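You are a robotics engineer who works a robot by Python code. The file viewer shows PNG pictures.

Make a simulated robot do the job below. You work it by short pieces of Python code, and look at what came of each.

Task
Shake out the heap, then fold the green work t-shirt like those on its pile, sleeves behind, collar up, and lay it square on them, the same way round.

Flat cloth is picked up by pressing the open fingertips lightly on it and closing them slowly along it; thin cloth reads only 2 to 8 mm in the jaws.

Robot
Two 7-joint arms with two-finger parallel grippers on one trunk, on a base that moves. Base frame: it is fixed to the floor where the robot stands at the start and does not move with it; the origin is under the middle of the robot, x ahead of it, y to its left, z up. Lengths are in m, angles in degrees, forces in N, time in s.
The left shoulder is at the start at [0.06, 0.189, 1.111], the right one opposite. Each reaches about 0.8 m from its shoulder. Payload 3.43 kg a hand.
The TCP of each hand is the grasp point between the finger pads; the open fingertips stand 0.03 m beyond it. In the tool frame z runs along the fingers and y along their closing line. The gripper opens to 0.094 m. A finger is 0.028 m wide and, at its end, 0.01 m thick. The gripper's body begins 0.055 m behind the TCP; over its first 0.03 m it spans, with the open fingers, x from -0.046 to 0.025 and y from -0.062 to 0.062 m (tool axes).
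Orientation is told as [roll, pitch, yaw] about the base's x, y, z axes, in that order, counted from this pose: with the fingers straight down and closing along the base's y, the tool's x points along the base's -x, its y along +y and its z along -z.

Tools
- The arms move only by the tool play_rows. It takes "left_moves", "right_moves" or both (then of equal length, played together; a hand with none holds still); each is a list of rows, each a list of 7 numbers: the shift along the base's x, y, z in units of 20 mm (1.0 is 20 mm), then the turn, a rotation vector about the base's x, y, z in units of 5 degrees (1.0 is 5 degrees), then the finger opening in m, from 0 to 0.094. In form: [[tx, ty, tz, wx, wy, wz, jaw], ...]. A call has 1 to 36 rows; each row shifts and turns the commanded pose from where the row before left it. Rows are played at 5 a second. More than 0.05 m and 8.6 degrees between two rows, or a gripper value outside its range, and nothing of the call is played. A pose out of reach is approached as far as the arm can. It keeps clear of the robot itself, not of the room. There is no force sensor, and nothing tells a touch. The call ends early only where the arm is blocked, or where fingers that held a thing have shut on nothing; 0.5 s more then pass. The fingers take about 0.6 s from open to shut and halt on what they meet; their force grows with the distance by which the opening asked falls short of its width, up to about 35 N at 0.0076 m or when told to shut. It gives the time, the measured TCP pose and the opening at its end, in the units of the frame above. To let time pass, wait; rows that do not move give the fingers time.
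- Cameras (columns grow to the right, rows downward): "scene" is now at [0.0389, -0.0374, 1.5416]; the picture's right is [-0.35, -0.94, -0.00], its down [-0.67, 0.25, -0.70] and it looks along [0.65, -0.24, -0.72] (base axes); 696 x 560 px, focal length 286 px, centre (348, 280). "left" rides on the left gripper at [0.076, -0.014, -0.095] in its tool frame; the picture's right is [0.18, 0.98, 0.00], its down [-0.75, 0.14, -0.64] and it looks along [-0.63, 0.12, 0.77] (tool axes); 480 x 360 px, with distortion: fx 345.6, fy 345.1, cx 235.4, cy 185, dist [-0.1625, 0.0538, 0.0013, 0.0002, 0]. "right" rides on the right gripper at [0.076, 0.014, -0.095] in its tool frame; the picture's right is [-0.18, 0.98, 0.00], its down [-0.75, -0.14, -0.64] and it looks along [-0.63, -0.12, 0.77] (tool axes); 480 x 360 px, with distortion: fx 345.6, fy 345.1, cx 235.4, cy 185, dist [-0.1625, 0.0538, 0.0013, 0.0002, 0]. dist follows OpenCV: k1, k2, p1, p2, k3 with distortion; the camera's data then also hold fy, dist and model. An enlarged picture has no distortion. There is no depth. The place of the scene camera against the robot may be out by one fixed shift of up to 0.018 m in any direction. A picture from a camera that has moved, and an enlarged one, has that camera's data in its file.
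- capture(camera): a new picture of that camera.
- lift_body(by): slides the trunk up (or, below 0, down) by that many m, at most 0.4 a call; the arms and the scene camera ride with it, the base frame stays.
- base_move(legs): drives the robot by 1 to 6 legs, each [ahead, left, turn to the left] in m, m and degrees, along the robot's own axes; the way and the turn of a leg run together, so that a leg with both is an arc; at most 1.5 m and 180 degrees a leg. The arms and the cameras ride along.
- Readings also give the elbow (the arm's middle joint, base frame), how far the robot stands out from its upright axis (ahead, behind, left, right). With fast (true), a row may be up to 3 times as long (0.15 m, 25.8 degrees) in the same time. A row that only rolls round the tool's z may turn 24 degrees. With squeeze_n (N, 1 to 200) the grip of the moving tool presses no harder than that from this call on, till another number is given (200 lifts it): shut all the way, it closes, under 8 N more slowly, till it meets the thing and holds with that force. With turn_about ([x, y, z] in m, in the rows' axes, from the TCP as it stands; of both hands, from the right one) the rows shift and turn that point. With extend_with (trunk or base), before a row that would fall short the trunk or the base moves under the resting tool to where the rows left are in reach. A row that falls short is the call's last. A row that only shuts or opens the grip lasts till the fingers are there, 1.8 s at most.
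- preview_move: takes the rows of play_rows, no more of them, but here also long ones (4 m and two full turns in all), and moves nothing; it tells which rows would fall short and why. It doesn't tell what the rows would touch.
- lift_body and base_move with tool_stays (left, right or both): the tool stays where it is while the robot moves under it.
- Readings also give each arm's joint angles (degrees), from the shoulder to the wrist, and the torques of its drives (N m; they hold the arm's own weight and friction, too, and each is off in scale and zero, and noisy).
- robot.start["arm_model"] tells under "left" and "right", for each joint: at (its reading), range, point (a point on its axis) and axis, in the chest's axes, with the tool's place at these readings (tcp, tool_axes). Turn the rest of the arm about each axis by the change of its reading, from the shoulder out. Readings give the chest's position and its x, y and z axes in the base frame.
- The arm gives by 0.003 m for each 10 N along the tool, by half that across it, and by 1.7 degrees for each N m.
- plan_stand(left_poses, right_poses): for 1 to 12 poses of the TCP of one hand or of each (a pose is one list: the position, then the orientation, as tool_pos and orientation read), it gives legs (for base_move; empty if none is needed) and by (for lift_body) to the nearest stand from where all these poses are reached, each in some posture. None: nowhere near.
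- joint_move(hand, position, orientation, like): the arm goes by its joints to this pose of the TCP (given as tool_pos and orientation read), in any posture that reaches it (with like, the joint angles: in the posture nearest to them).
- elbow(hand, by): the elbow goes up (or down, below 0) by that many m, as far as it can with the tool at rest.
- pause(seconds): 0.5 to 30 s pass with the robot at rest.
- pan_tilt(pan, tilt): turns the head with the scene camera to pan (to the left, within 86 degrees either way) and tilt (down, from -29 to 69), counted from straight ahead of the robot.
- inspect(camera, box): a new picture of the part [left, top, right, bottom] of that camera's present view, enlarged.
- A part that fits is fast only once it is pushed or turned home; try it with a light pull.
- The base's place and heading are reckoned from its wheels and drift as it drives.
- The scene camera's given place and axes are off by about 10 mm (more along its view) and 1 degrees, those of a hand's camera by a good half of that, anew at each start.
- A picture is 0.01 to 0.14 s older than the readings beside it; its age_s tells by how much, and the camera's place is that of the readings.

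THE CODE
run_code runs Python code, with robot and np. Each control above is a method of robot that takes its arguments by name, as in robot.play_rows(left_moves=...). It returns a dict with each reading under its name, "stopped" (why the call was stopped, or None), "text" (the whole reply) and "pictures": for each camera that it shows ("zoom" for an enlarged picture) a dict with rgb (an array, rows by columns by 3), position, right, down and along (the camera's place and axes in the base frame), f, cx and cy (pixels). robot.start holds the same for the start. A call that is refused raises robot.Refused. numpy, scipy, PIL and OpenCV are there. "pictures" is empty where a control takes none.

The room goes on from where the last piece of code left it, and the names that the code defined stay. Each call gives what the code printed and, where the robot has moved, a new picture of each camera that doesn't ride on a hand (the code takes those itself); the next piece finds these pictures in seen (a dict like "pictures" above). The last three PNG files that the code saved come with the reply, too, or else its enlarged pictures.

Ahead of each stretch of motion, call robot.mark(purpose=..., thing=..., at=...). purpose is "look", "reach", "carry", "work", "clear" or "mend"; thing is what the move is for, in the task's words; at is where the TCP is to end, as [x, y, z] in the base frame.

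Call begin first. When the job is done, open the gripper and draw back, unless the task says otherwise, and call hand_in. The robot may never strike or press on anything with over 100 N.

Request:
begin()

```text
The code runs in /workdir/runs/start0.
time_s: 0.0
left_tool_pos: [0.4113, 0.0128, 1.0573]
left_orientation: [0.3, 0.0, -0.1]
left_width: 0.0941
left_joint angles: [-26.7, 17.5, 9.1, 98.1, -0.3, 55.3, 26.9]
left_joint torques: [0.18, -11.91, -7.52, -5.1, 0.12, -0.01, -0.02]
left_elbow: [0.1939, 0.1211, 1.3891]
right_tool_pos: [0.3057, -0.354, 1.0533]
right_orientation: [-0.3, -0.2, 0.0]
right_width: 0.0941
right_joint angles: [33.8, 1.6, 10.3, 120.8, -0.2, 46.8, -33.7]
right_joint torques: [0.58, -9.58, -9.08, -3.73, 0.01, 0.1, -0.03]
right_elbow: [0.1189, -0.228, 1.4181]
trunk travel left (down, up): [-0.683, 0.307]
robot x, y, heading: [-0.0001, 0.0019, -0.1]
stands out: [0.46, 0.23, 0.28, 0.41]
chest position: [0.001, -0.001, 1.1102]
chest axes: [[1.0, 0.0, -0.001], [0.0, 1.0, 0.0008], [0.001, -0.0008, 1.0]]
head pan, tilt: [-20.4, 45.8]
at 0 s; pictures: scene
```

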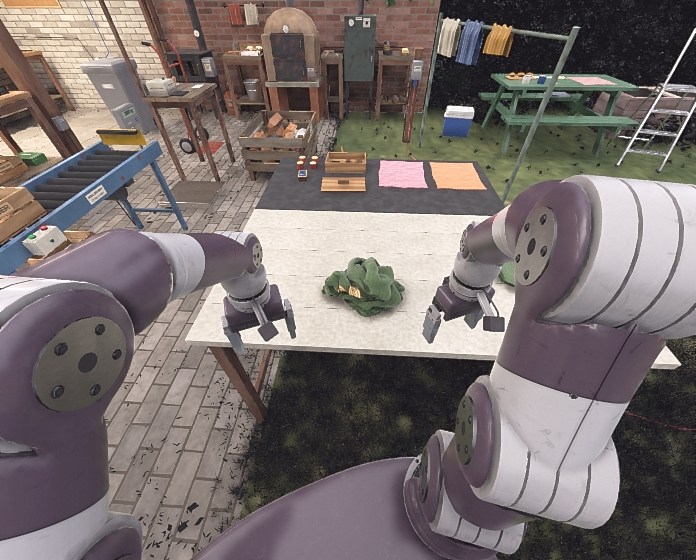

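```python
import json
print(robot.start.keys())
print(robot.start['arm_model'])
s=robot.start['pictures']['scene']
print({k:v for k,v in s.items() if k!='rgb'})
from PIL import Image
def save(p,name):
    Image.fromarray(p['rgb']).save(name)
r=robot.inspect(camera='scene',box=[290,230,440,340]); save(r['pictures']['zoom'],'z1.png')
r=robot.capture(camera='right'); save(r['pictures']['right'],'r.png'); print({k:v for k,v in r['pictures']['right'].items() if k!='rgb'})
r=robot.capture(camera='left'); save(r['pictures']['left'],'l.png')
print(r['text'])
```

```text
dict_keys(['stopped', 'text', 'time_s', 'left_tool_pos', 'left_orientation', 'left_width', 'left_joint angles', 'left_joint torques', 'left_elbow', 'right_tool_pos', 'right_orientation', 'right_width', 'right_joint angles', 'right_joint torques', 'right_elbow', 'trunk travel left (down, up)', 'robot x, y, heading', 'stands out', 'chest position', 'chest axes', 'head pan, tilt', 'pictures', 'arm_model'])
{'left': {'at': [-26.75, 17.51, 9.13, 98.1, -0.32, 55.34, 26.87], 'range': [[-129.0, 129.0], [-18.0, 155.0], [-26.0, 95.0], [2.0, 147.0], [-164.0, 164.0], [-115.0, 55.0], [-172.0, 172.0]], 'point': [[0.059, 0.1897, -0.0997], [0.0589, 0.1898, 0.0003], [0.1014, 0.1684, 0.1518], [0.1925, 0.1225, 0.2783], [0.2737, 0.0816, 0.2576], [0.4088, 0.0135, 0.1529], [0.4089, 0.0138, 0.0829]], 'axis': [[-0.001, 0.0008, 1.0], [0.45, 0.893, -0.0003], [0.45, 0.893, -0.0003], [0.45, 0.893, -0.0003], [-0.7344, 0.3703, 0.5688], [0.4528, 0.8916, 0.0042], [-0.0018, -0.0039, 1.0]], 'slides': [False, False, False, False, False, False, False], 'tcp': [0.4091, 0.0143, -0.0521], 'tool_axes': [[-1.0, 0.001, -0.0018], [0.001, 1.0, 0.0039], [0.0018, 0.0039, -1.0]]}, 'right': {'at': [33.81, 1.59, 10.35, 120.84, -0.16, 46.82, -33.67], 'range': [[-129.0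, 129.0], [-18.0, 155.0], [-26.0, 95.0], [2.0, 147.0], [-164.0, 164.0], [-115.0, 55.0], [-172.0, 172.0]], 'point': [[0.059, -0.188, -0.0994], [0.0589, -0.1879, 0.0006], [0.0624, -0.1902, 0.1593], [0.1177, -0.2273, 0.3076], [0.1901, -0.2757, 0.2743], [0.3024, -0.3509, 0.1496], [0.3028, -0.3514, 0.0796]], 'axis': [[0.001, -0.0008, -1.0], [0.5564, 0.8309, -0.0001], [0.5564, 0.8309, -0.0001], [0.5564, 0.8309, -0.0001], [0.6105, -0.4089, -0.6783], [0.5548, 0.832, -0.0022], [0.0056, -0.0063, -1.0]], 'slides': [False, False, False, False, False, False, False], 'tcp': [0.3035, -0.3522, -0.0554], 'tool_axes': [[-1.0, 0.0006, -0.0056], [0.0006, 1.0, -0.0063], [0.0056, -0.0063, -1.0]]}}
{'position': array([ 0.0389, -0.0374,  1.5416]), 'right': array([-3.484e-01, -9.373e-01, -4.000e-04]), 'down': array([-0.6722,  0.2502, -0.6968]), 'along': array([ 0.6533, -0.2425, -0.7172]), 'f': 285.7, 'cx': 348.0, 'cy': 280.0, 'age_s': 0.064}
{'position': array([ 0.2285, -0.3394,  1.1477]), 'right': array([ 0.1845,  0.9828, -0.0038]), 'down': array([ 0.7514, -0.1385,  0.645 ]), 'along': array([ 0.6335, -0.1219, -0.7641]), 'f': 345.6, 'cx': 235.4, 'cy': 185.0, 'fy': 345.1, 'dist': array([-0.1625,  0.0538,  0.0013,  0.0002,  0.    ]), 'model': 'radial', 'age_s': 0.08}
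taken
at 0 s; pictures: z1.png, r.png, l.png
```

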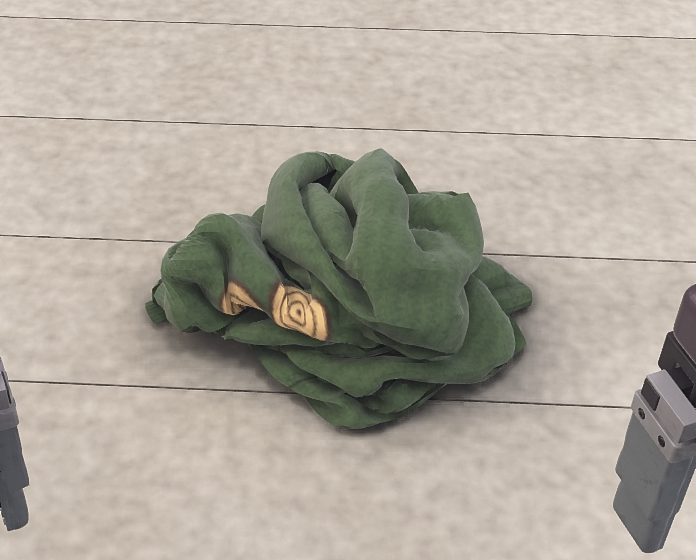

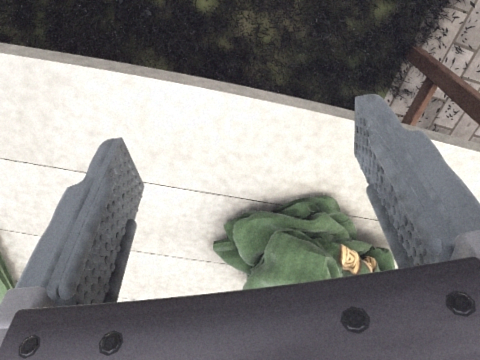

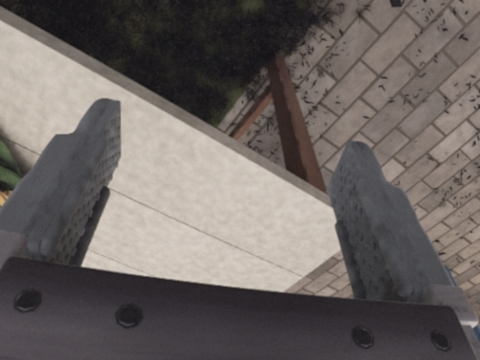

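```python
import cv2
from PIL import Image, ImageDraw
def ray(p,u,v):
    if 'dist' in p and p.get('dist') is not None:
        K=np.array([[p['f'],0,p['cx']],[0,p.get('fy',p['f']),p['cy']],[0,0,1]])
        x,y=cv2.undistortPoints(np.array([[[u,v]]],float),K,np.array(p['dist']))[0,0]
    else:
        x=(u-p['cx'])/p['f']; y=(v-p['cy'])/p['f']
    d=np.array(p['along'])+x*np.array(p['right'])+y*np.array(p['down'])
    return np.array(p['position']),d/np.linalg.norm(d)
def onz(p,u,v,z):
    o,d=ray(p,u,v); return o+d*(z-o[2])/d[2]
def proj(p,P):
    P=np.atleast_2d(P)-p['position']
    c=np.stack([P@p['right'],P@p['down'],P@p['along']],-1)
    x=c[:,0]/c[:,2]; y=c[:,1]/c[:,2]
    if 'dist' in p and p.get('dist') is not None:
        k1,k2,p1,p2,k3=p['dist']; r2=x*x+y*y; k=1+k1*r2+k2*r2*r2
        x,y=x*k+2*p1*x*y+p2*(r2+2*x*x), y*k+p1*(r2+2*y*y)+2*p2*x*y
    return np.stack([x*p['f']+p['cx'],y*p.get('fy',p['f'])+p['cy']],-1)
def tri(*obs):
    A=np.zeros((3,3));b=np.zeros(3);rs=[]
    for p,u,v in obs:
        o,d=ray(p,u,v);M=np.eye(3)-np.outer(d,d);A+=M;b+=M@o;rs.append((o,M))
    X=np.linalg.solve(A,b)
    return X,[np.linalg.norm(M@(X-o)) for o,M in rs]
S0=robot.capture(camera='scene')['pictures']['scene']
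R0=robot.capture(camera='right')['pictures']['right']
L0=robot.capture(camera='left')['pictures']['left']
Z0=robot.inspect(camera='scene',box=[290,230,440,340])['pictures']['zoom']
print({k:v for k,v in Z0.items() if k!='rgb'})
print(tri((Z0,298,312),(R0,349,258)))
print(tri((Z0,532,296),(R0,214,244)))
print(tri((Z0,352,431),(R0,329,196)))
print(tri((S0,187,341),(L0,335,204)))
Image.fromarray(S0['rgb']).resize((1392,1120),Image.LANCZOS).save('s.png')
Image.fromarray(R0['rgb']).resize((1440,1080),Image.LANCZOS).save('r.png')
Image.fromarray(L0['rgb']).resize((1440,1080),Image.LANCZOS).save('l.png')
```

```text
{'position': array([ 0.0389, -0.0374,  1.5416]), 'right': array([-3.484e-01, -9.373e-01, -4.000e-04]), 'down': array([-0.6722,  0.2502, -0.6968]), 'along': array([ 0.6533, -0.2425, -0.7172]), 'f': 1325.6, 'cx': 269.1, 'cy': 256.8, 'age_s': 0.064}
(array([ 0.58777612, -0.26257674,  0.88257238]), [np.float64(0.0030109805385548916), np.float64(0.003010980538554727)])
(array([ 0.56764779, -0.43221578,  0.85162613]), [np.float64(0.0011562631838687705), np.float64(0.001156263183868716)])
(array([ 0.52336822, -0.27681269,  0.82990493]), [np.float64(0.005864889955032975), np.float64(0.005864889955032809)])
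(array([0.8880583 , 0.37050179, 0.50020785]), [np.float64(0.00016403023510218703), np.float64(0.0001640302351017836)])
at 0 s; pictures: s.png, r.png, l.png
```

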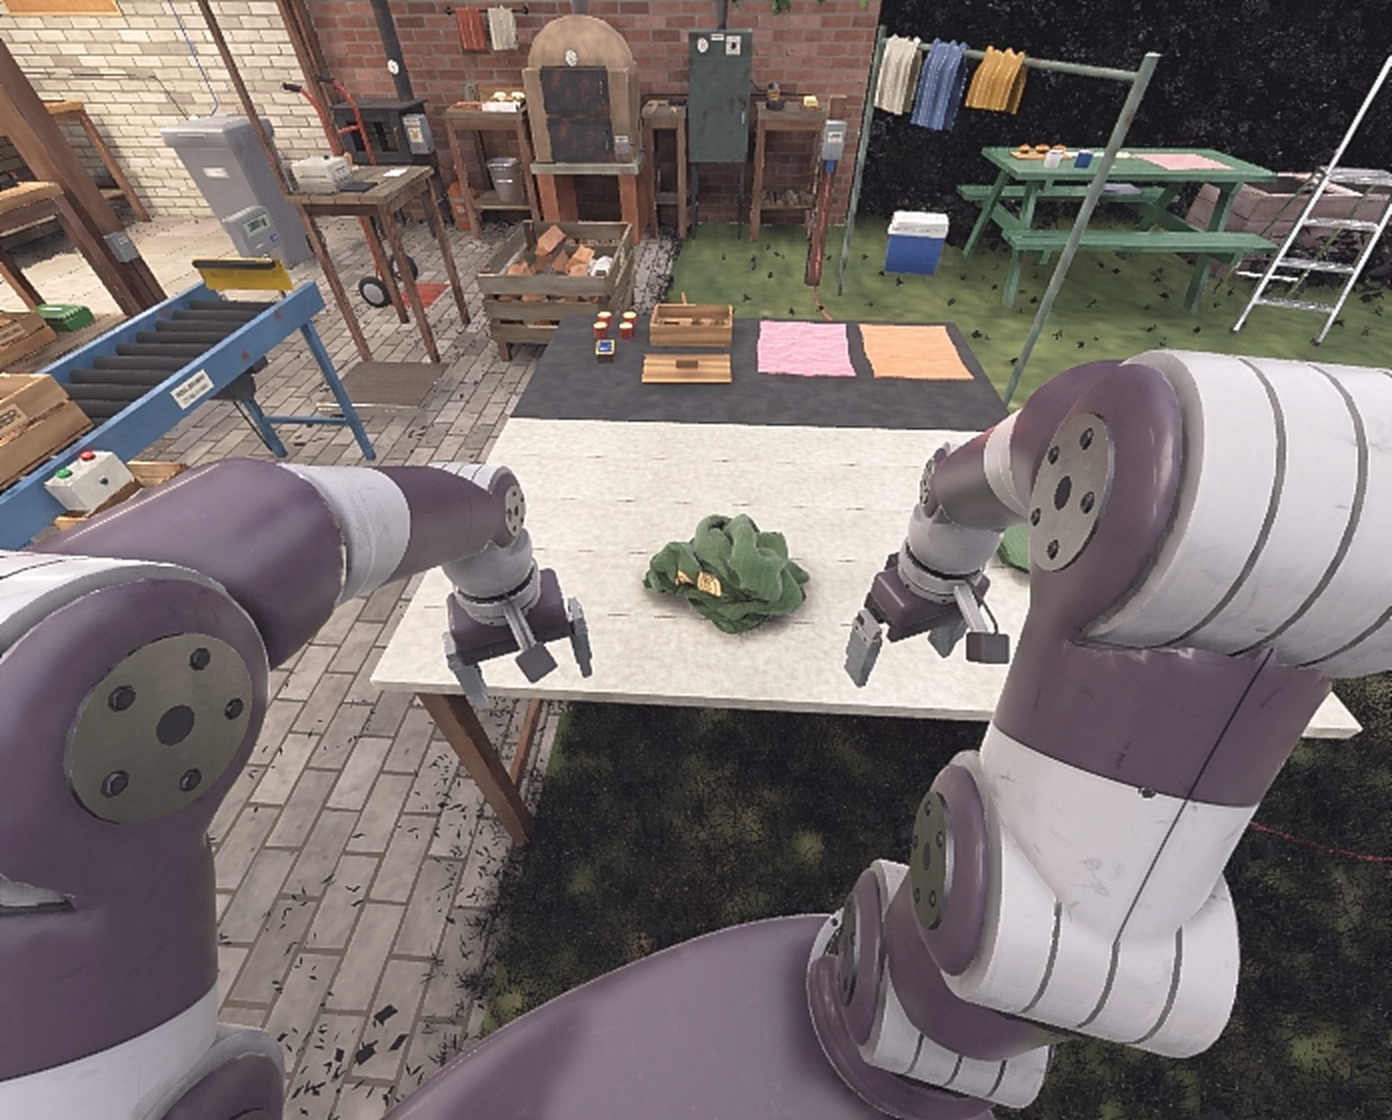

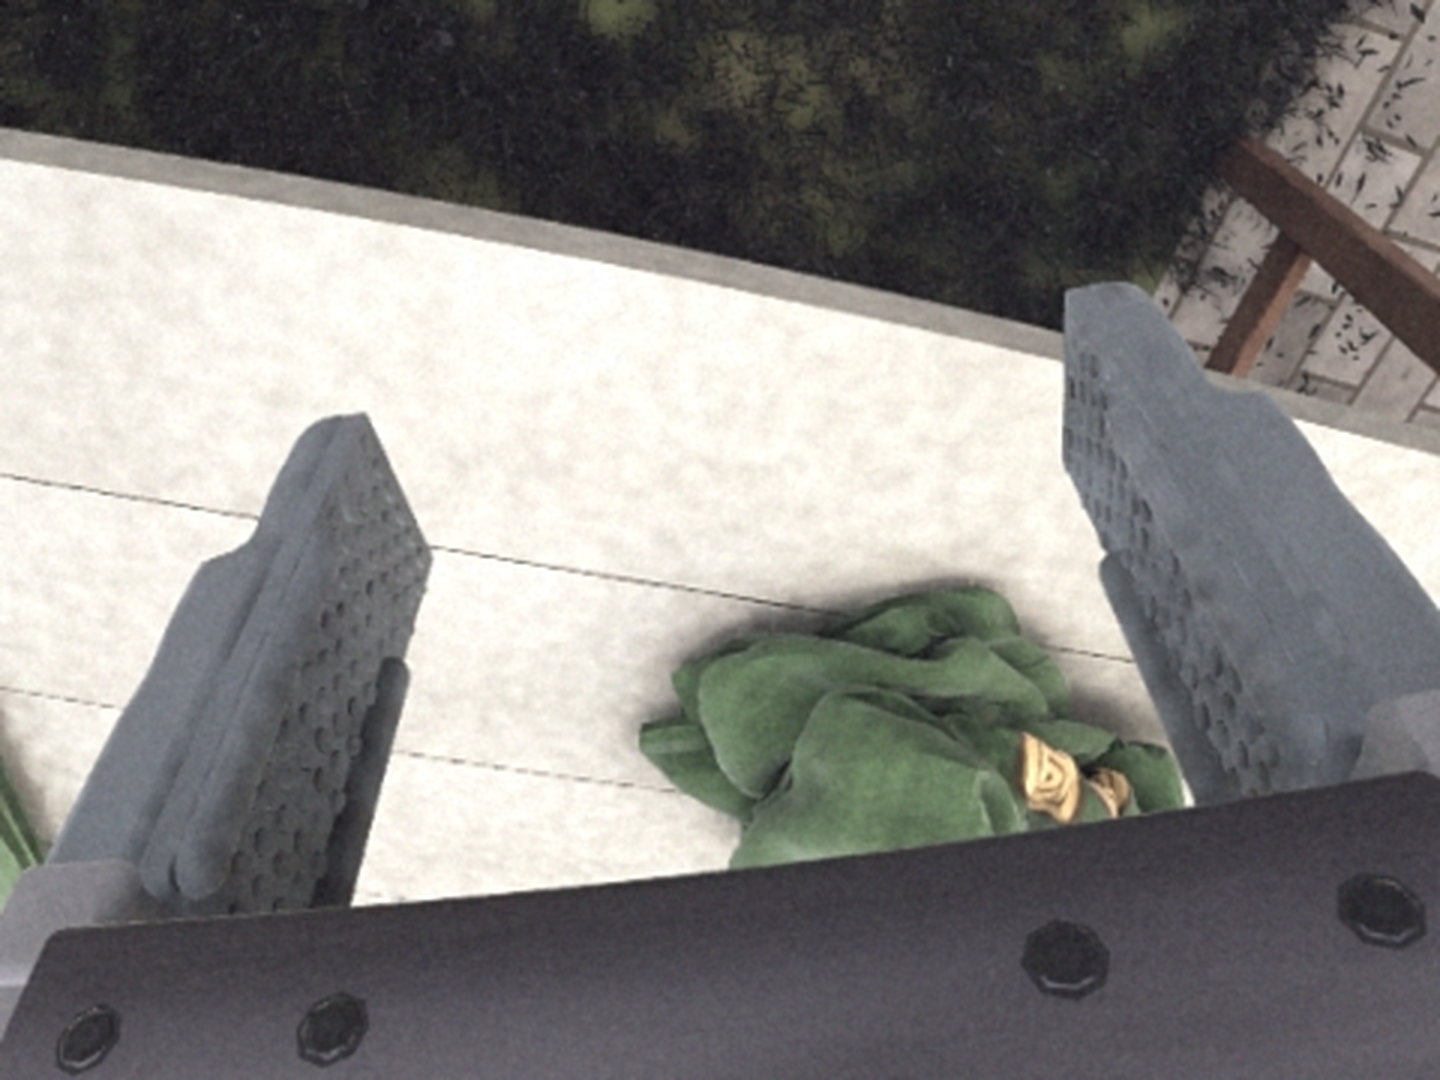

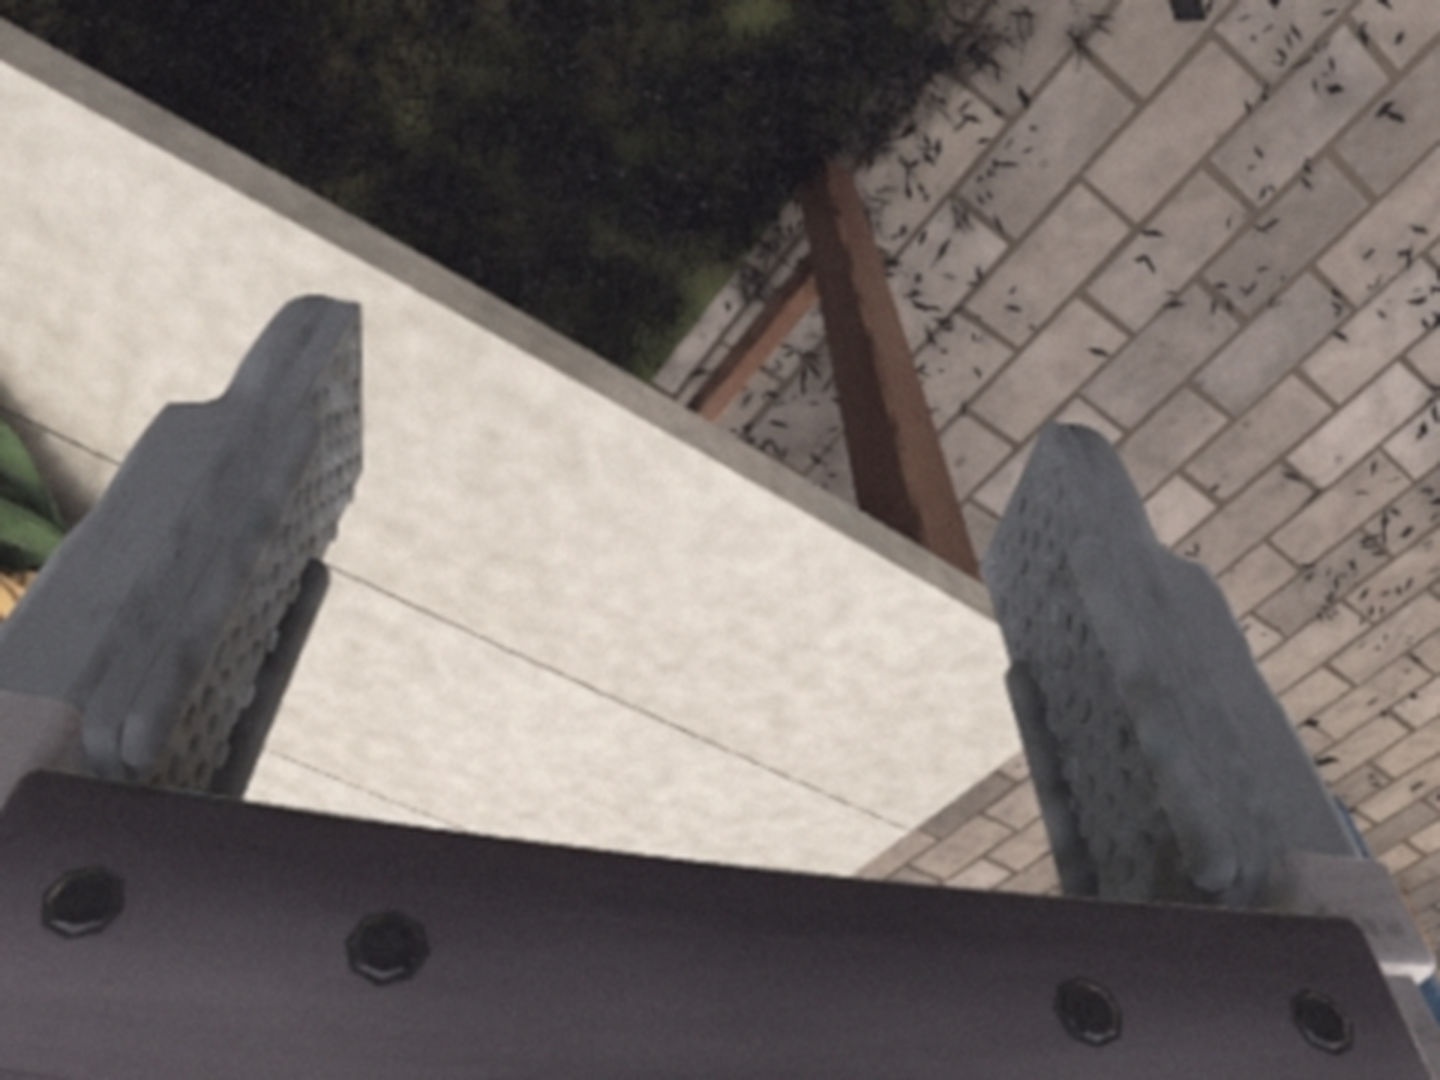

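```python
for z in [0.78,0.80,0.82,0.83,0.84,0.86]:
    print('z',z)
    def line(p,pts,s=1):
        P=np.array([onz(p,(u+.5)/s-.5,(v+.5)/s-.5,z) for u,v in pts])
        d=P[-1]-P[0]; ang=np.degrees(np.arctan2(d[1],d[0]))
        return P,ang
    n=np.array([np.cos(np.radians(-23)),np.sin(np.radians(-23)),0])
    for nm,p,pts,s in [('S edge',S0,[(374,681),(1359,729)],2),('R edge',R0,[(0,158),(1060,361)],3),('L edge',L0,[(0,61),(995,623)],3),
        ('Z seam1',Z0,[(10,381),(630,407)],1),('R seam1',R0,[(0,474),(1130,660)],3),('L seam1',L0,[(330,566),(905,828)],3),
        ('Z seam2',Z0,[(0,235),(696,261)],1),('R seam2',R0,[(0,688),(670,790)],3),('L seam2',L0,[(272,751),(460,828)],3)]:
        P,a=line(p,pts,s); print('  ',nm,np.round(P@n,3),round(a,1),np.round(P[:,:2].ravel(),3))
```

```text
z 0.78
   S edge [0.508 0.494] -113.6 [ 0.663  0.262  0.081 -1.073]
   R edge [0.512 0.513] 66.8 [ 0.291 -0.624  0.457 -0.237]
   L edge [0.513 0.524] 65.6 [ 0.457 -0.235  0.658  0.207]
   Z seam1 [0.654 0.65 ] -113.5 [ 0.68  -0.072  0.5   -0.486]
   R seam1 [0.669 0.668] 67.1 [ 0.423 -0.715  0.643 -0.194]
   L seam1 [0.672 0.682] 65.4 [ 0.679 -0.12   0.833  0.216]
   Z seam2 [0.804 0.8  ] -113.4 [ 0.832 -0.098  0.609 -0.613]
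   R seam2 [0.83  0.825] 67.7 [ 0.557 -0.812  0.704 -0.452]
   L seam2 [0.827 0.832] 64.6 [ 0.829 -0.163  0.882 -0.052]
z 0.8
   S edge [0.496 0.482] -113.6 [ 0.647  0.254  0.08  -1.046]
   R edge [0.503 0.504] 66.8 [ 0.287 -0.609  0.444 -0.243]
   L edge [0.502 0.513] 65.6 [ 0.45  -0.223  0.64   0.196]
   Z seam1 [0.638 0.635] -113.5 [ 0.663 -0.071  0.488 -0.475]
   R seam1 [0.651 0.65 ] 67.1 [ 0.413 -0.694  0.621 -0.202]
   L seam1 [0.652 0.662] 65.4 [ 0.66  -0.114  0.806  0.205]
   Z seam2 [0.785 0.781] -113.4 [ 0.811 -0.097  0.594 -0.598]
   R seam2 [0.803 0.798] 67.7 [ 0.539 -0.786  0.678 -0.446]
   L seam2 [0.799 0.804] 64.6 [ 0.803 -0.154  0.852 -0.05 ]
z 0.82
   S edge [0.484 0.471] -113.6 [ 0.63   0.246  0.079 -1.019]
   R edge [0.493 0.495] 66.8 [ 0.284 -0.593  0.432 -0.248]
   L edge [0.491 0.501] 65.6 [ 0.444 -0.21   0.623  0.185]
   Z seam1 [0.622 0.619] -113.5 [ 0.646 -0.07   0.476 -0.463]
   R seam1 [0.633 0.633] 67.1 [ 0.402 -0.674  0.598 -0.21 ]
   L seam1 [0.633 0.642] 65.4 [ 0.642 -0.108  0.779  0.193]
   Z seam2 [0.765 0.761] -113.4 [ 0.791 -0.095  0.579 -0.583]
   R seam2 [0.777 0.772] 67.7 [ 0.521 -0.761  0.652 -0.44 ]
   L seam2 [0.771 0.776] 64.6 [ 0.776 -0.146  0.823 -0.047]
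z 0.83
   S edge [0.478 0.465] -113.6 [ 0.622  0.242  0.078 -1.005]
   R edge [0.489 0.49 ] 66.8 [ 0.282 -0.586  0.426 -0.251]
   L edge [0.485 0.495] 65.6 [ 0.441 -0.204  0.614  0.179]
   Z seam1 [0.614 0.611] -113.5 [ 0.638 -0.07   0.47  -0.457]
   R seam1 [0.625 0.624] 67.1 [ 0.397 -0.664  0.587 -0.214]
   L seam1 [0.623 0.632] 65.4 [ 0.632 -0.104  0.766  0.187]
   Z seam2 [0.755 0.751] -113.4 [ 0.78  -0.094  0.572 -0.575]
   R seam2 [0.763 0.759] 67.7 [ 0.512 -0.748  0.639 -0.437]
   L seam2 [0.757 0.762] 64.6 [ 0.763 -0.141  0.808 -0.046]
z 0.84
   S edge [0.472 0.459] -113.6 [ 0.614  0.238  0.078 -0.992]
   R edge [0.484 0.485] 66.8 [ 0.281 -0.578  0.42  -0.254]
   L edge [0.48 0.49] 65.6 [ 0.437 -0.198  0.605  0.174]
   Z seam1 [0.606 0.603] -113.5 [ 0.629 -0.07   0.464 -0.451]
   R seam1 [0.616 0.615] 67.1 [ 0.392 -0.653  0.575 -0.218]
   L seam1 [0.613 0.622] 65.4 [ 0.623 -0.101  0.753  0.181]
   Z seam2 [0.745 0.741] -113.4 [ 0.77  -0.093  0.564 -0.567]
   R seam2 [0.75  0.746] 67.7 [ 0.503 -0.735  0.626 -0.434]
   L seam2 [0.743 0.748] 64.6 [ 0.749 -0.137  0.794 -0.044]
z 0.86
   S edge [0.46  0.447] -113.6 [ 0.598  0.23   0.077 -0.964]
   R edge [0.475 0.476] 66.8 [ 0.277 -0.562  0.407 -0.259]
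   L edge [0.469 0.478] 65.6 [ 0.431 -0.185  0.588  0.162]
   Z seam1 [0.591 0.587] -113.5 [ 0.612 -0.069  0.452 -0.439]
   R seam1 [0.598 0.597] 67.1 [ 0.381 -0.633  0.553 -0.226]
   L seam1 [0.594 0.602] 65.4 [ 0.605 -0.095  0.726  0.169]
   Z seam2 [0.725 0.722] -113.4 [ 0.749 -0.092  0.549 -0.552]
   R seam2 [0.724 0.72 ] 67.7 [ 0.485 -0.709  0.601 -0.428]
   L seam2 [0.716 0.72 ] 64.6 [ 0.723 -0.128  0.764 -0.042]
at 0 s; pictures: none, as the robot has not moved
```

```python
TH=np.radians(-23.5)
RT=np.array([[np.cos(TH),-np.sin(TH),0],[np.sin(TH),np.cos(TH),0],[0,0,1]])
def toB(p): return RT@np.asarray(p,float)
def toT(p): return (RT.T@np.asarray(p,float).T).T
robot.mark(purpose='reach',thing='heap of the green work t-shirt',at=[0.59,-0.30,1.05])
r=robot.base_move(legs=[[0.165,-0.036,-23.4]])
print(r['text'])
S1=robot.capture(camera='scene')['pictures']['scene']
R1=robot.capture(camera='right')['pictures']['right']
L1=robot.capture(camera='left')['pictures']['left']
print({k:v for k,v in S1.items() if k!='rgb'})
```

```text
time_s: 2.1
left_tool_pos: [0.5388, -0.2207, 1.0567]
left_orientation: [0.4, 0.1, -23.4]
left_width: 0.0941
left_joint angles: [-26.8, 17.6, 9.1, 98.0, -0.3, 55.5, 26.9]
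left_joint torques: [0.32, -12.77, -7.75, -5.0, 0.12, -0.02, -0.01]
left_elbow: [0.3821, -0.0339, 1.3881]
right_tool_pos: [0.2968, -0.516, 1.053]
right_orientation: [-0.2, -0.1, -23.3]
right_width: 0.0941
right_joint angles: [33.9, 1.8, 10.3, 120.7, -0.2, 46.9, -33.7]
right_joint torques: [0.78, -10.08, -9.3, -3.64, 0.01, 0.13, -0.08]
right_elbow: [0.175, -0.3258, 1.417]
trunk travel left (down, up): [-0.683, 0.307]
robot x, y, heading: [0.1568, -0.067, -23.1]
stands out: [0.47, 0.25, 0.28, 0.42]
chest position: [0.1569, -0.0707, 1.1106]
chest axes: [[0.9184, -0.3957, -0.0018], [0.3957, 0.9184, 0.0011], [0.0012, -0.0017, 1.0]]
head pan, tilt: [-20.4, 45.8]
{'position': array([ 0.1773, -0.1193,  1.5415]), 'right': array([-6.909e-01, -7.230e-01, -4.000e-04]), 'down': array([-0.5187,  0.4961, -0.6963]), 'along': array([ 0.5036, -0.4808, -0.7178]), 'f': 285.7, 'cx': 348.0, 'cy': 280.0, 'age_s': 0.073}
at 2 s; pictures: scene
```

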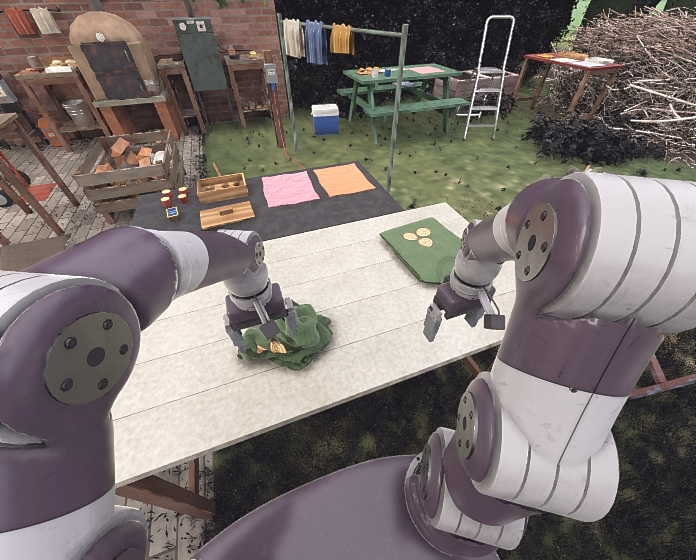

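```python
ZP1=robot.inspect(camera='scene',box=[365,200,485,296])['pictures']['zoom']; save(ZP1,'z1.png')
ZH1=robot.inspect(camera='scene',box=[225,285,345,381])['pictures']['zoom']; save(ZH1,'z2.png')
a=np.hstack([L1['rgb'][::-1,::-1],R1['rgb'][::-1,::-1]])
Image.fromarray(a).resize((1920,720),Image.LANCZOS).save('h.png')
```

```text
at 2 s; pictures: z1.png, z2.png, h.png
```

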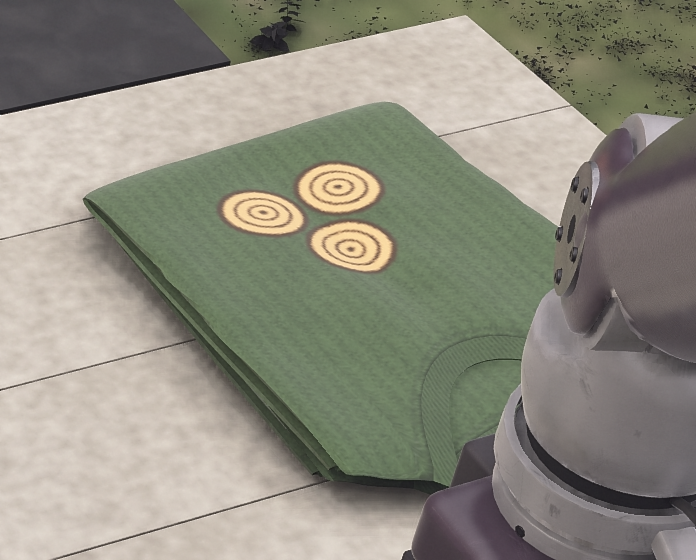

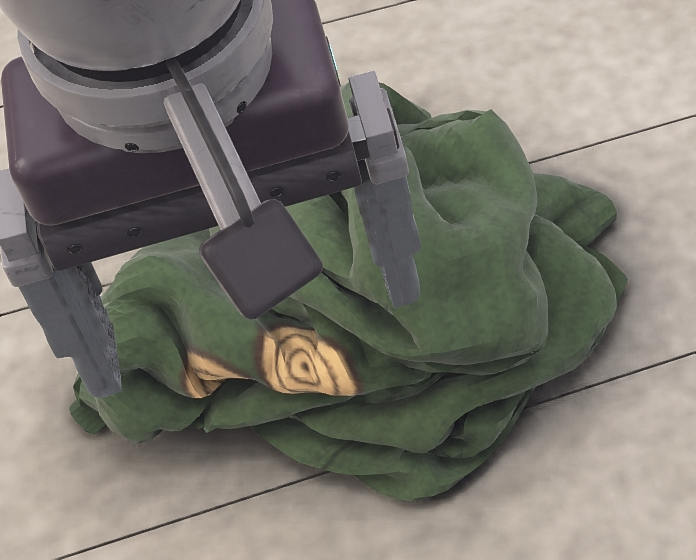

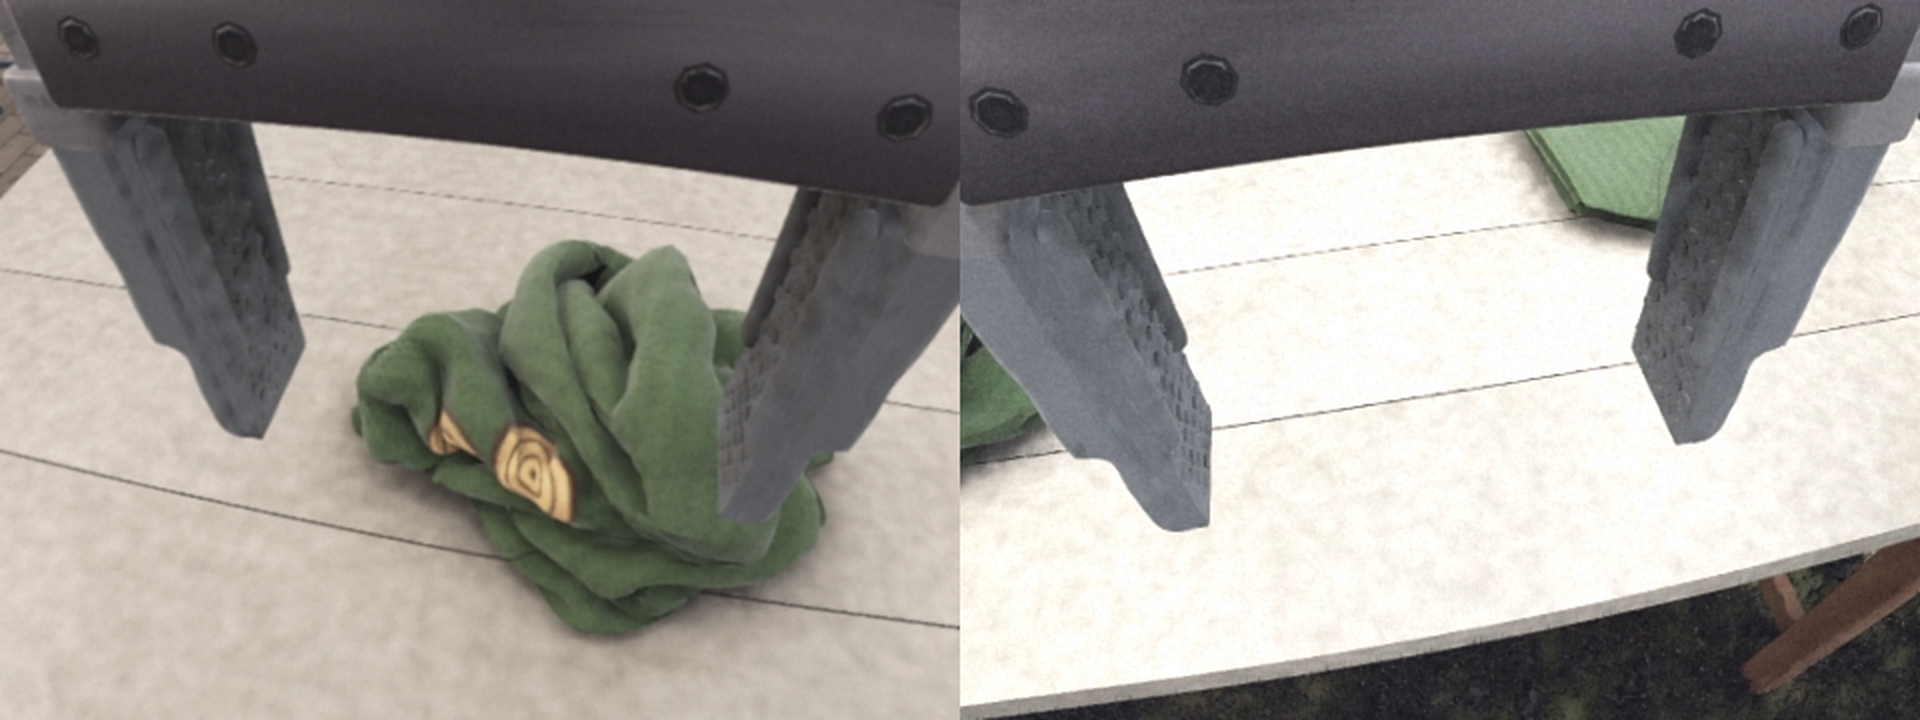

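```python
def topview(p,z,n0,n1,t0,t1,res=0.001,grid=True):
    # rows: far (n1) at top; columns: left (t1) at left
    ns=np.arange(n1,n0,-res); ts=np.arange(t1,t0,-res)
    N,T=np.meshgrid(ns,ts,indexing='ij')
    P=np.stack([N,T,np.full_like(N,z)],-1).reshape(-1,3)@RT.T
    uv=proj(p,P).reshape(N.shape+(2,)).astype(np.float32)
    dep=((P-p['position'])@p['along']).reshape(N.shape)
    uv[dep<0.02]=-10
    im=cv2.remap(np.ascontiguousarray(p['rgb']),uv[...,0],uv[...,1],cv2.INTER_CUBIC)
    if grid: im=addgrid(im,n0,n1,t0,t1,res)
    return im
def addgrid(im,n0,n1,t0,t1,res,step=0.1):
    im=im.copy()
    for n in np.arange(np.ceil(n0/step)*step,n1,step):
        for t in np.arange(np.ceil(t0/step)*step,t1,step):
            cv2.drawMarker(im,(int(round((t1-t)/res)),int(round((n1-n)/res))),(255,0,0),cv2.MARKER_CROSS,7,1)
        cv2.putText(im,'%.2f'%n,(2,int((n1-n)/res)+4),cv2.FONT_HERSHEY_SIMPLEX,0.45,(0,0,255),1)
    for t in np.arange(np.ceil(t0/step)*step,t1,step):
        cv2.putText(im,'%.2f'%t,(int((t1-t)/res)-18,12),cv2.FONT_HERSHEY_SIMPLEX,0.45,(0,0,255),1)
    return im
def hp(u,v): return (479-((u%960+.5)/2-.5),359-((v+.5)/2-.5))
for nm,obs in [('logo',[(Z0,298,312),(R0,349.5,258),(ZH1,305,366),(L1,*hp(532,474))]),('logo hand',[(R0,349.5,258),(L1,*hp(532,474))]),('logo sc',[(Z0,298,312),(ZH1,305,366)]),
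   ('peak',[(Z0,469,194),(ZH1,491,111)]),('pilecorner',[(ZP1,340,474),(R1,*hp(1583,205))]),('tblcorner',[(S0,679.3,364.3),(S1,0,0)])]:
    X,e=tri(*obs); print(nm,np.round(toT(X),3),np.round(e,4))
for z in [0.84,0.85,0.86]:
    print(z)
    for nm,p,pts in [('R1 edge',R1,[hp(965,706),hp(1915,524)]),('R1 s1',R1,[hp(1215,429),hp(1630,364)]),('R1 s2',R1,[hp(1170,273),hp(1580,217)]),('L1 s1',L1,[hp(2,452),hp(958,627)]),('L1 s2',L1,[hp(2,269),hp(958,411)]),('L1 s3',L1,[hp(270,176),hp(770,239)]),
      ('ZH s1',ZH1,[(58,559),(695,353)]),('ZP s2',ZP1,[(56,559),(325,482)]),('ZP s3',ZP1,[(0,389),(190,341)]),('ZP s4',ZP1,[(0,239),(570,105)]),('ZP far',ZP1,[(0,114),(466,16)]),('S1 edge',S1,[(117,483),(500,344)])]:
        print('  ',nm,[np.round(toT(onz(p,u,v,z))[:2],3) for u,v in pts])
for z in [0.86,0.87,0.88]:
    print([np.round(toT(onz(ZP1,u,v,z))[:2],3) for u,v in [(82,199),(395,100),(555,232),(340,474),(440,484),(262,212),(338,186),(351,248)]])
Image.fromarray(topview(S1,0.85,0.35,1.4,-0.95,0.55,0.00125)).save('t.png')
Image.fromarray(topview(ZP1,0.87,0.6,1.25,-0.9,-0.3,0.0007)).save('t2.png')
```

```text
logo [0.655 0.001 0.872] [0.008  0.003  0.0057 0.0104]
logo hand [0.667 0.009 0.866] [0.0001 0.0001]
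logo sc [ 0.644 -0.003  0.878] [0.0023 0.0023]
peak [ 0.737 -0.118  0.905] [0.0032 0.0032]
pilecorner [ 0.725 -0.488  0.877] [0.0002 0.0002]
tblcorner [ 0.077 -0.075  1.525] [0.0234 0.0234]
0.84
   R1 edge [array([ 0.491, -0.144]), array([ 0.496, -0.603])]
   R1 s1 [array([ 0.621, -0.255]), array([ 0.625, -0.49 ])]
   R1 s2 [array([ 0.751, -0.22 ]), array([ 0.757, -0.502])]
   L1 s1 [array([0.636, 0.303]), array([ 0.632, -0.201])]
   L1 s2 [array([0.77 , 0.403]), array([ 0.763, -0.23 ])]
   L1 s3 [array([0.9  , 0.245]), array([ 0.894, -0.127])]
   ZH s1 [array([0.612, 0.121]), array([ 0.612, -0.177])]
   ZP s2 [array([ 0.751, -0.329]), array([ 0.751, -0.501])]
   ZP s3 [array([ 0.89 , -0.353]), array([ 0.889, -0.484])]
   ZP s4 [array([ 1.027, -0.41 ]), array([ 1.029, -0.872])]
   ZP far [array([ 1.165, -0.468]), array([ 1.163, -0.87 ])]
   S1 edge [array([0.473, 0.363]), array([ 0.466, -0.588])]
0.85
   R1 edge [array([ 0.489, -0.151]), array([ 0.493, -0.595])]
   R1 s1 [array([ 0.614, -0.258]), array([ 0.617, -0.485])]
   R1 s2 [array([ 0.74 , -0.224]), array([ 0.745, -0.497])]
   L1 s1 [array([0.632, 0.293]), array([ 0.628, -0.195])]
   L1 s2 [array([0.762, 0.39 ]), array([ 0.755, -0.223])]
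   L1 s3 [array([0.887, 0.237]), array([ 0.881, -0.123])]
   ZH s1 [array([0.606, 0.118]), array([ 0.606, -0.175])]
   ZP s2 [array([ 0.743, -0.325]), array([ 0.743, -0.494])]
   ZP s3 [array([ 0.88 , -0.349]), array([ 0.879, -0.477])]
   ZP s4 [array([ 1.016, -0.405]), array([ 1.017, -0.86 ])]
   ZP far [array([ 1.151, -0.462]), array([ 1.15 , -0.859])]
   S1 edge [array([0.469, 0.358]), array([ 0.463, -0.58 ])]
0.86
   R1 edge [array([ 0.486, -0.157]), array([ 0.489, -0.586])]
   R1 s1 [array([ 0.607, -0.261]), array([ 0.61, -0.48])]
   R1 s2 [array([ 0.729, -0.228]), array([ 0.734, -0.491])]
   L1 s1 [array([0.627, 0.283]), array([ 0.624, -0.189])]
   L1 s2 [array([0.753, 0.377]), array([ 0.746, -0.216])]
   L1 s3 [array([0.875, 0.229]), array([ 0.869, -0.119])]
   ZH s1 [array([0.6  , 0.116]), array([ 0.601, -0.173])]
   ZP s2 [array([ 0.735, -0.321]), array([ 0.735, -0.488])]
   ZP s3 [array([ 0.87 , -0.344]), array([ 0.87 , -0.471])]
   ZP s4 [array([ 1.004, -0.4  ]), array([ 1.005, -0.848])]
   ZP far [array([ 1.138, -0.455]), array([ 1.136, -0.847])]
   S1 edge [array([0.466, 0.352]), array([ 0.459, -0.572])]
[array([ 1.025, -0.469]), array([ 1.055, -0.732]), array([ 0.883, -0.748]), array([ 0.738, -0.499]), array([ 0.712, -0.548]), array([ 0.97 , -0.576]), array([ 0.978, -0.639]), array([ 0.915, -0.612])]
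[array([ 1.013, -0.462]), array([ 1.042, -0.722]), array([ 0.874, -0.738]), array([ 0.73 , -0.492]), array([ 0.704, -0.541]), array([ 0.959, -0.569]), array([ 0.966, -0.631]), array([ 0.905, -0.604])]
[array([ 1.001, -0.456]), array([ 1.03 , -0.712]), array([ 0.864, -0.727]), array([ 0.722, -0.486]), array([ 0.697, -0.533]), array([ 0.948, -0.561]), array([ 0.955, -0.622]), array([ 0.895, -0.596])]
at 2 s; pictures: t.png, t2.png
```

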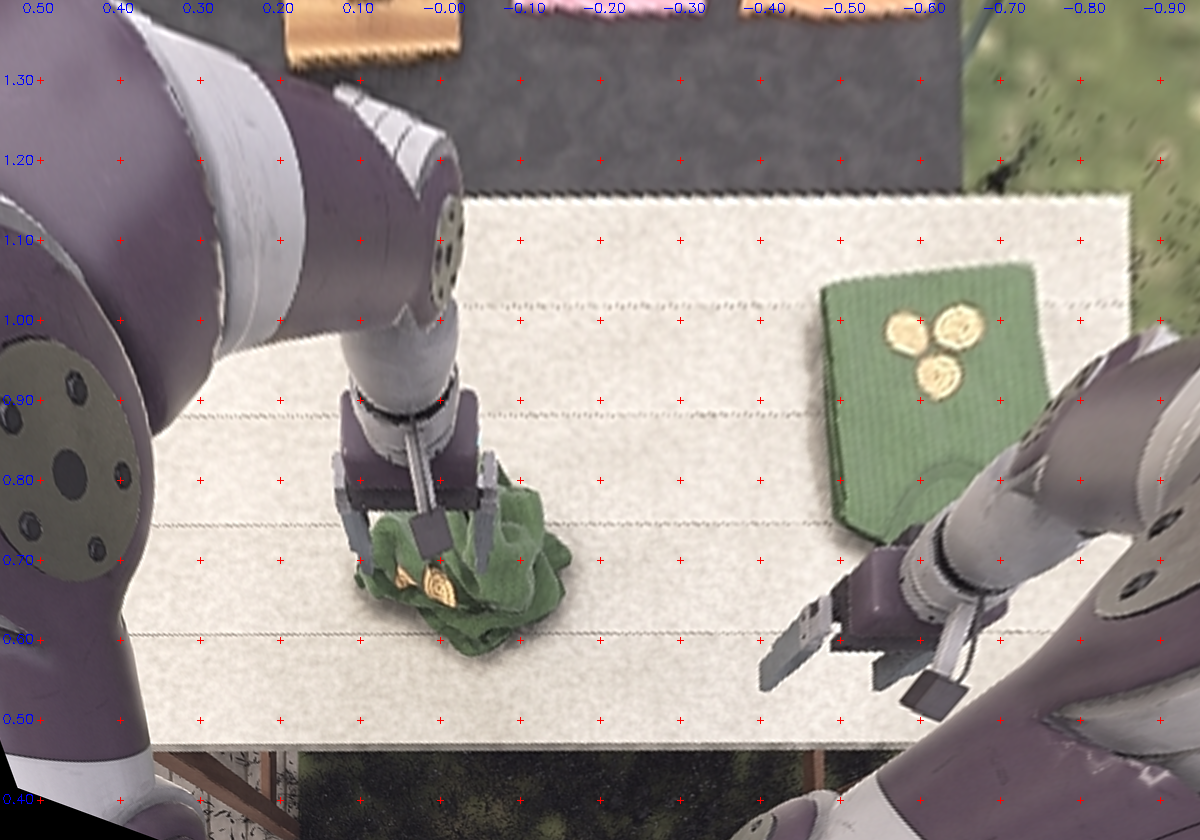

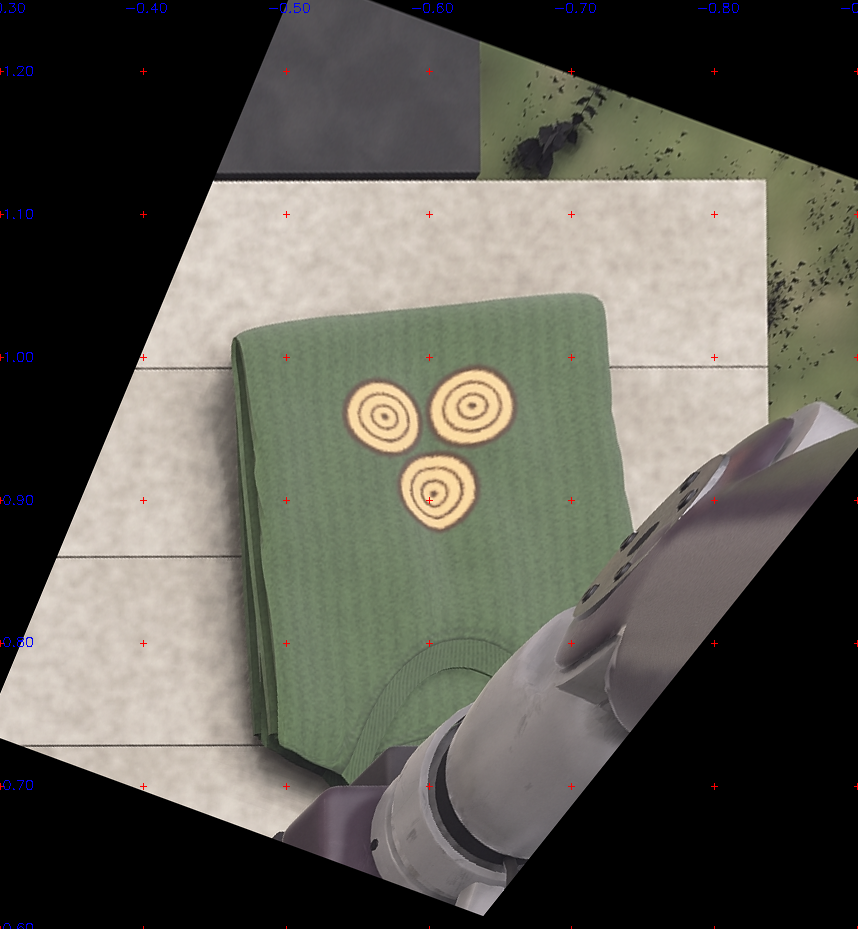

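```python
from scipy.spatial.transform import Rotation as Rot
R_DOWN=np.diag([-1.,1.,-1.])
def ori2R(o): return Rot.from_euler('xyz',o,degrees=True).as_matrix()@R_DOWN
def R2ori(R): return Rot.from_matrix(R@R_DOWN.T).as_euler('xyz',degrees=True)
ST=r
def fingerpts(st,h):
    p=np.array(st[h+'_tool_pos']);R=ori2R(st[h+'_orientation']);w=st[h+'_width']
    return np.array([p+R@np.array([sx*0.014,sy*w/2,0.03]) for sy in(-1,1) for sx in(-1,1)])
ZF={}
for h,box in [('left',[215,285,315,365]),('right',[410,275,510,355])]:
    z=robot.inspect(camera='scene',box=box)['pictures']['zoom']; ZF[h]=z
    im=z['rgb'].copy()
    for u,v in proj(z,fingerpts(ST,h)): cv2.drawMarker(im,(int(u),int(v)),(255,0,0),cv2.MARKER_CROSS,9,1)
    c=(L1 if h=='left' else R1)['position']
    u,v=proj(z,c)[0]; cv2.drawMarker(im,(int(u),int(v)),(0,255,255),cv2.MARKER_CROSS,9,1)
    Image.fromarray(im).save(h+'.png'); print(np.round(proj(z,fingerpts(ST,h)),1))
ims=[]
for h,p in [('left',L1),('right',R1)]:
    im=cv2.resize(p['rgb'],None,fx=2,fy=2,interpolation=cv2.INTER_CUBIC)
    for u,v in proj(p,fingerpts(ST,h))*2+.5: cv2.drawMarker(im,(int(u),int(v)),(255,0,0),cv2.MARKER_CROSS,9,1)
    ims.append(im)
Image.fromarray(np.hstack(ims)).save('h.png')
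```

```text
[[486.6 286.4]
 [505.3 358.2]
 [176.  375.3]
 [185.6 452.8]]
[[321.6 286.2]
 [374.6 353.5]
 [ 66.6 371.5]
 [113.8 443.8]]
at 2 s; pictures: left.png, right.png, h.png
```

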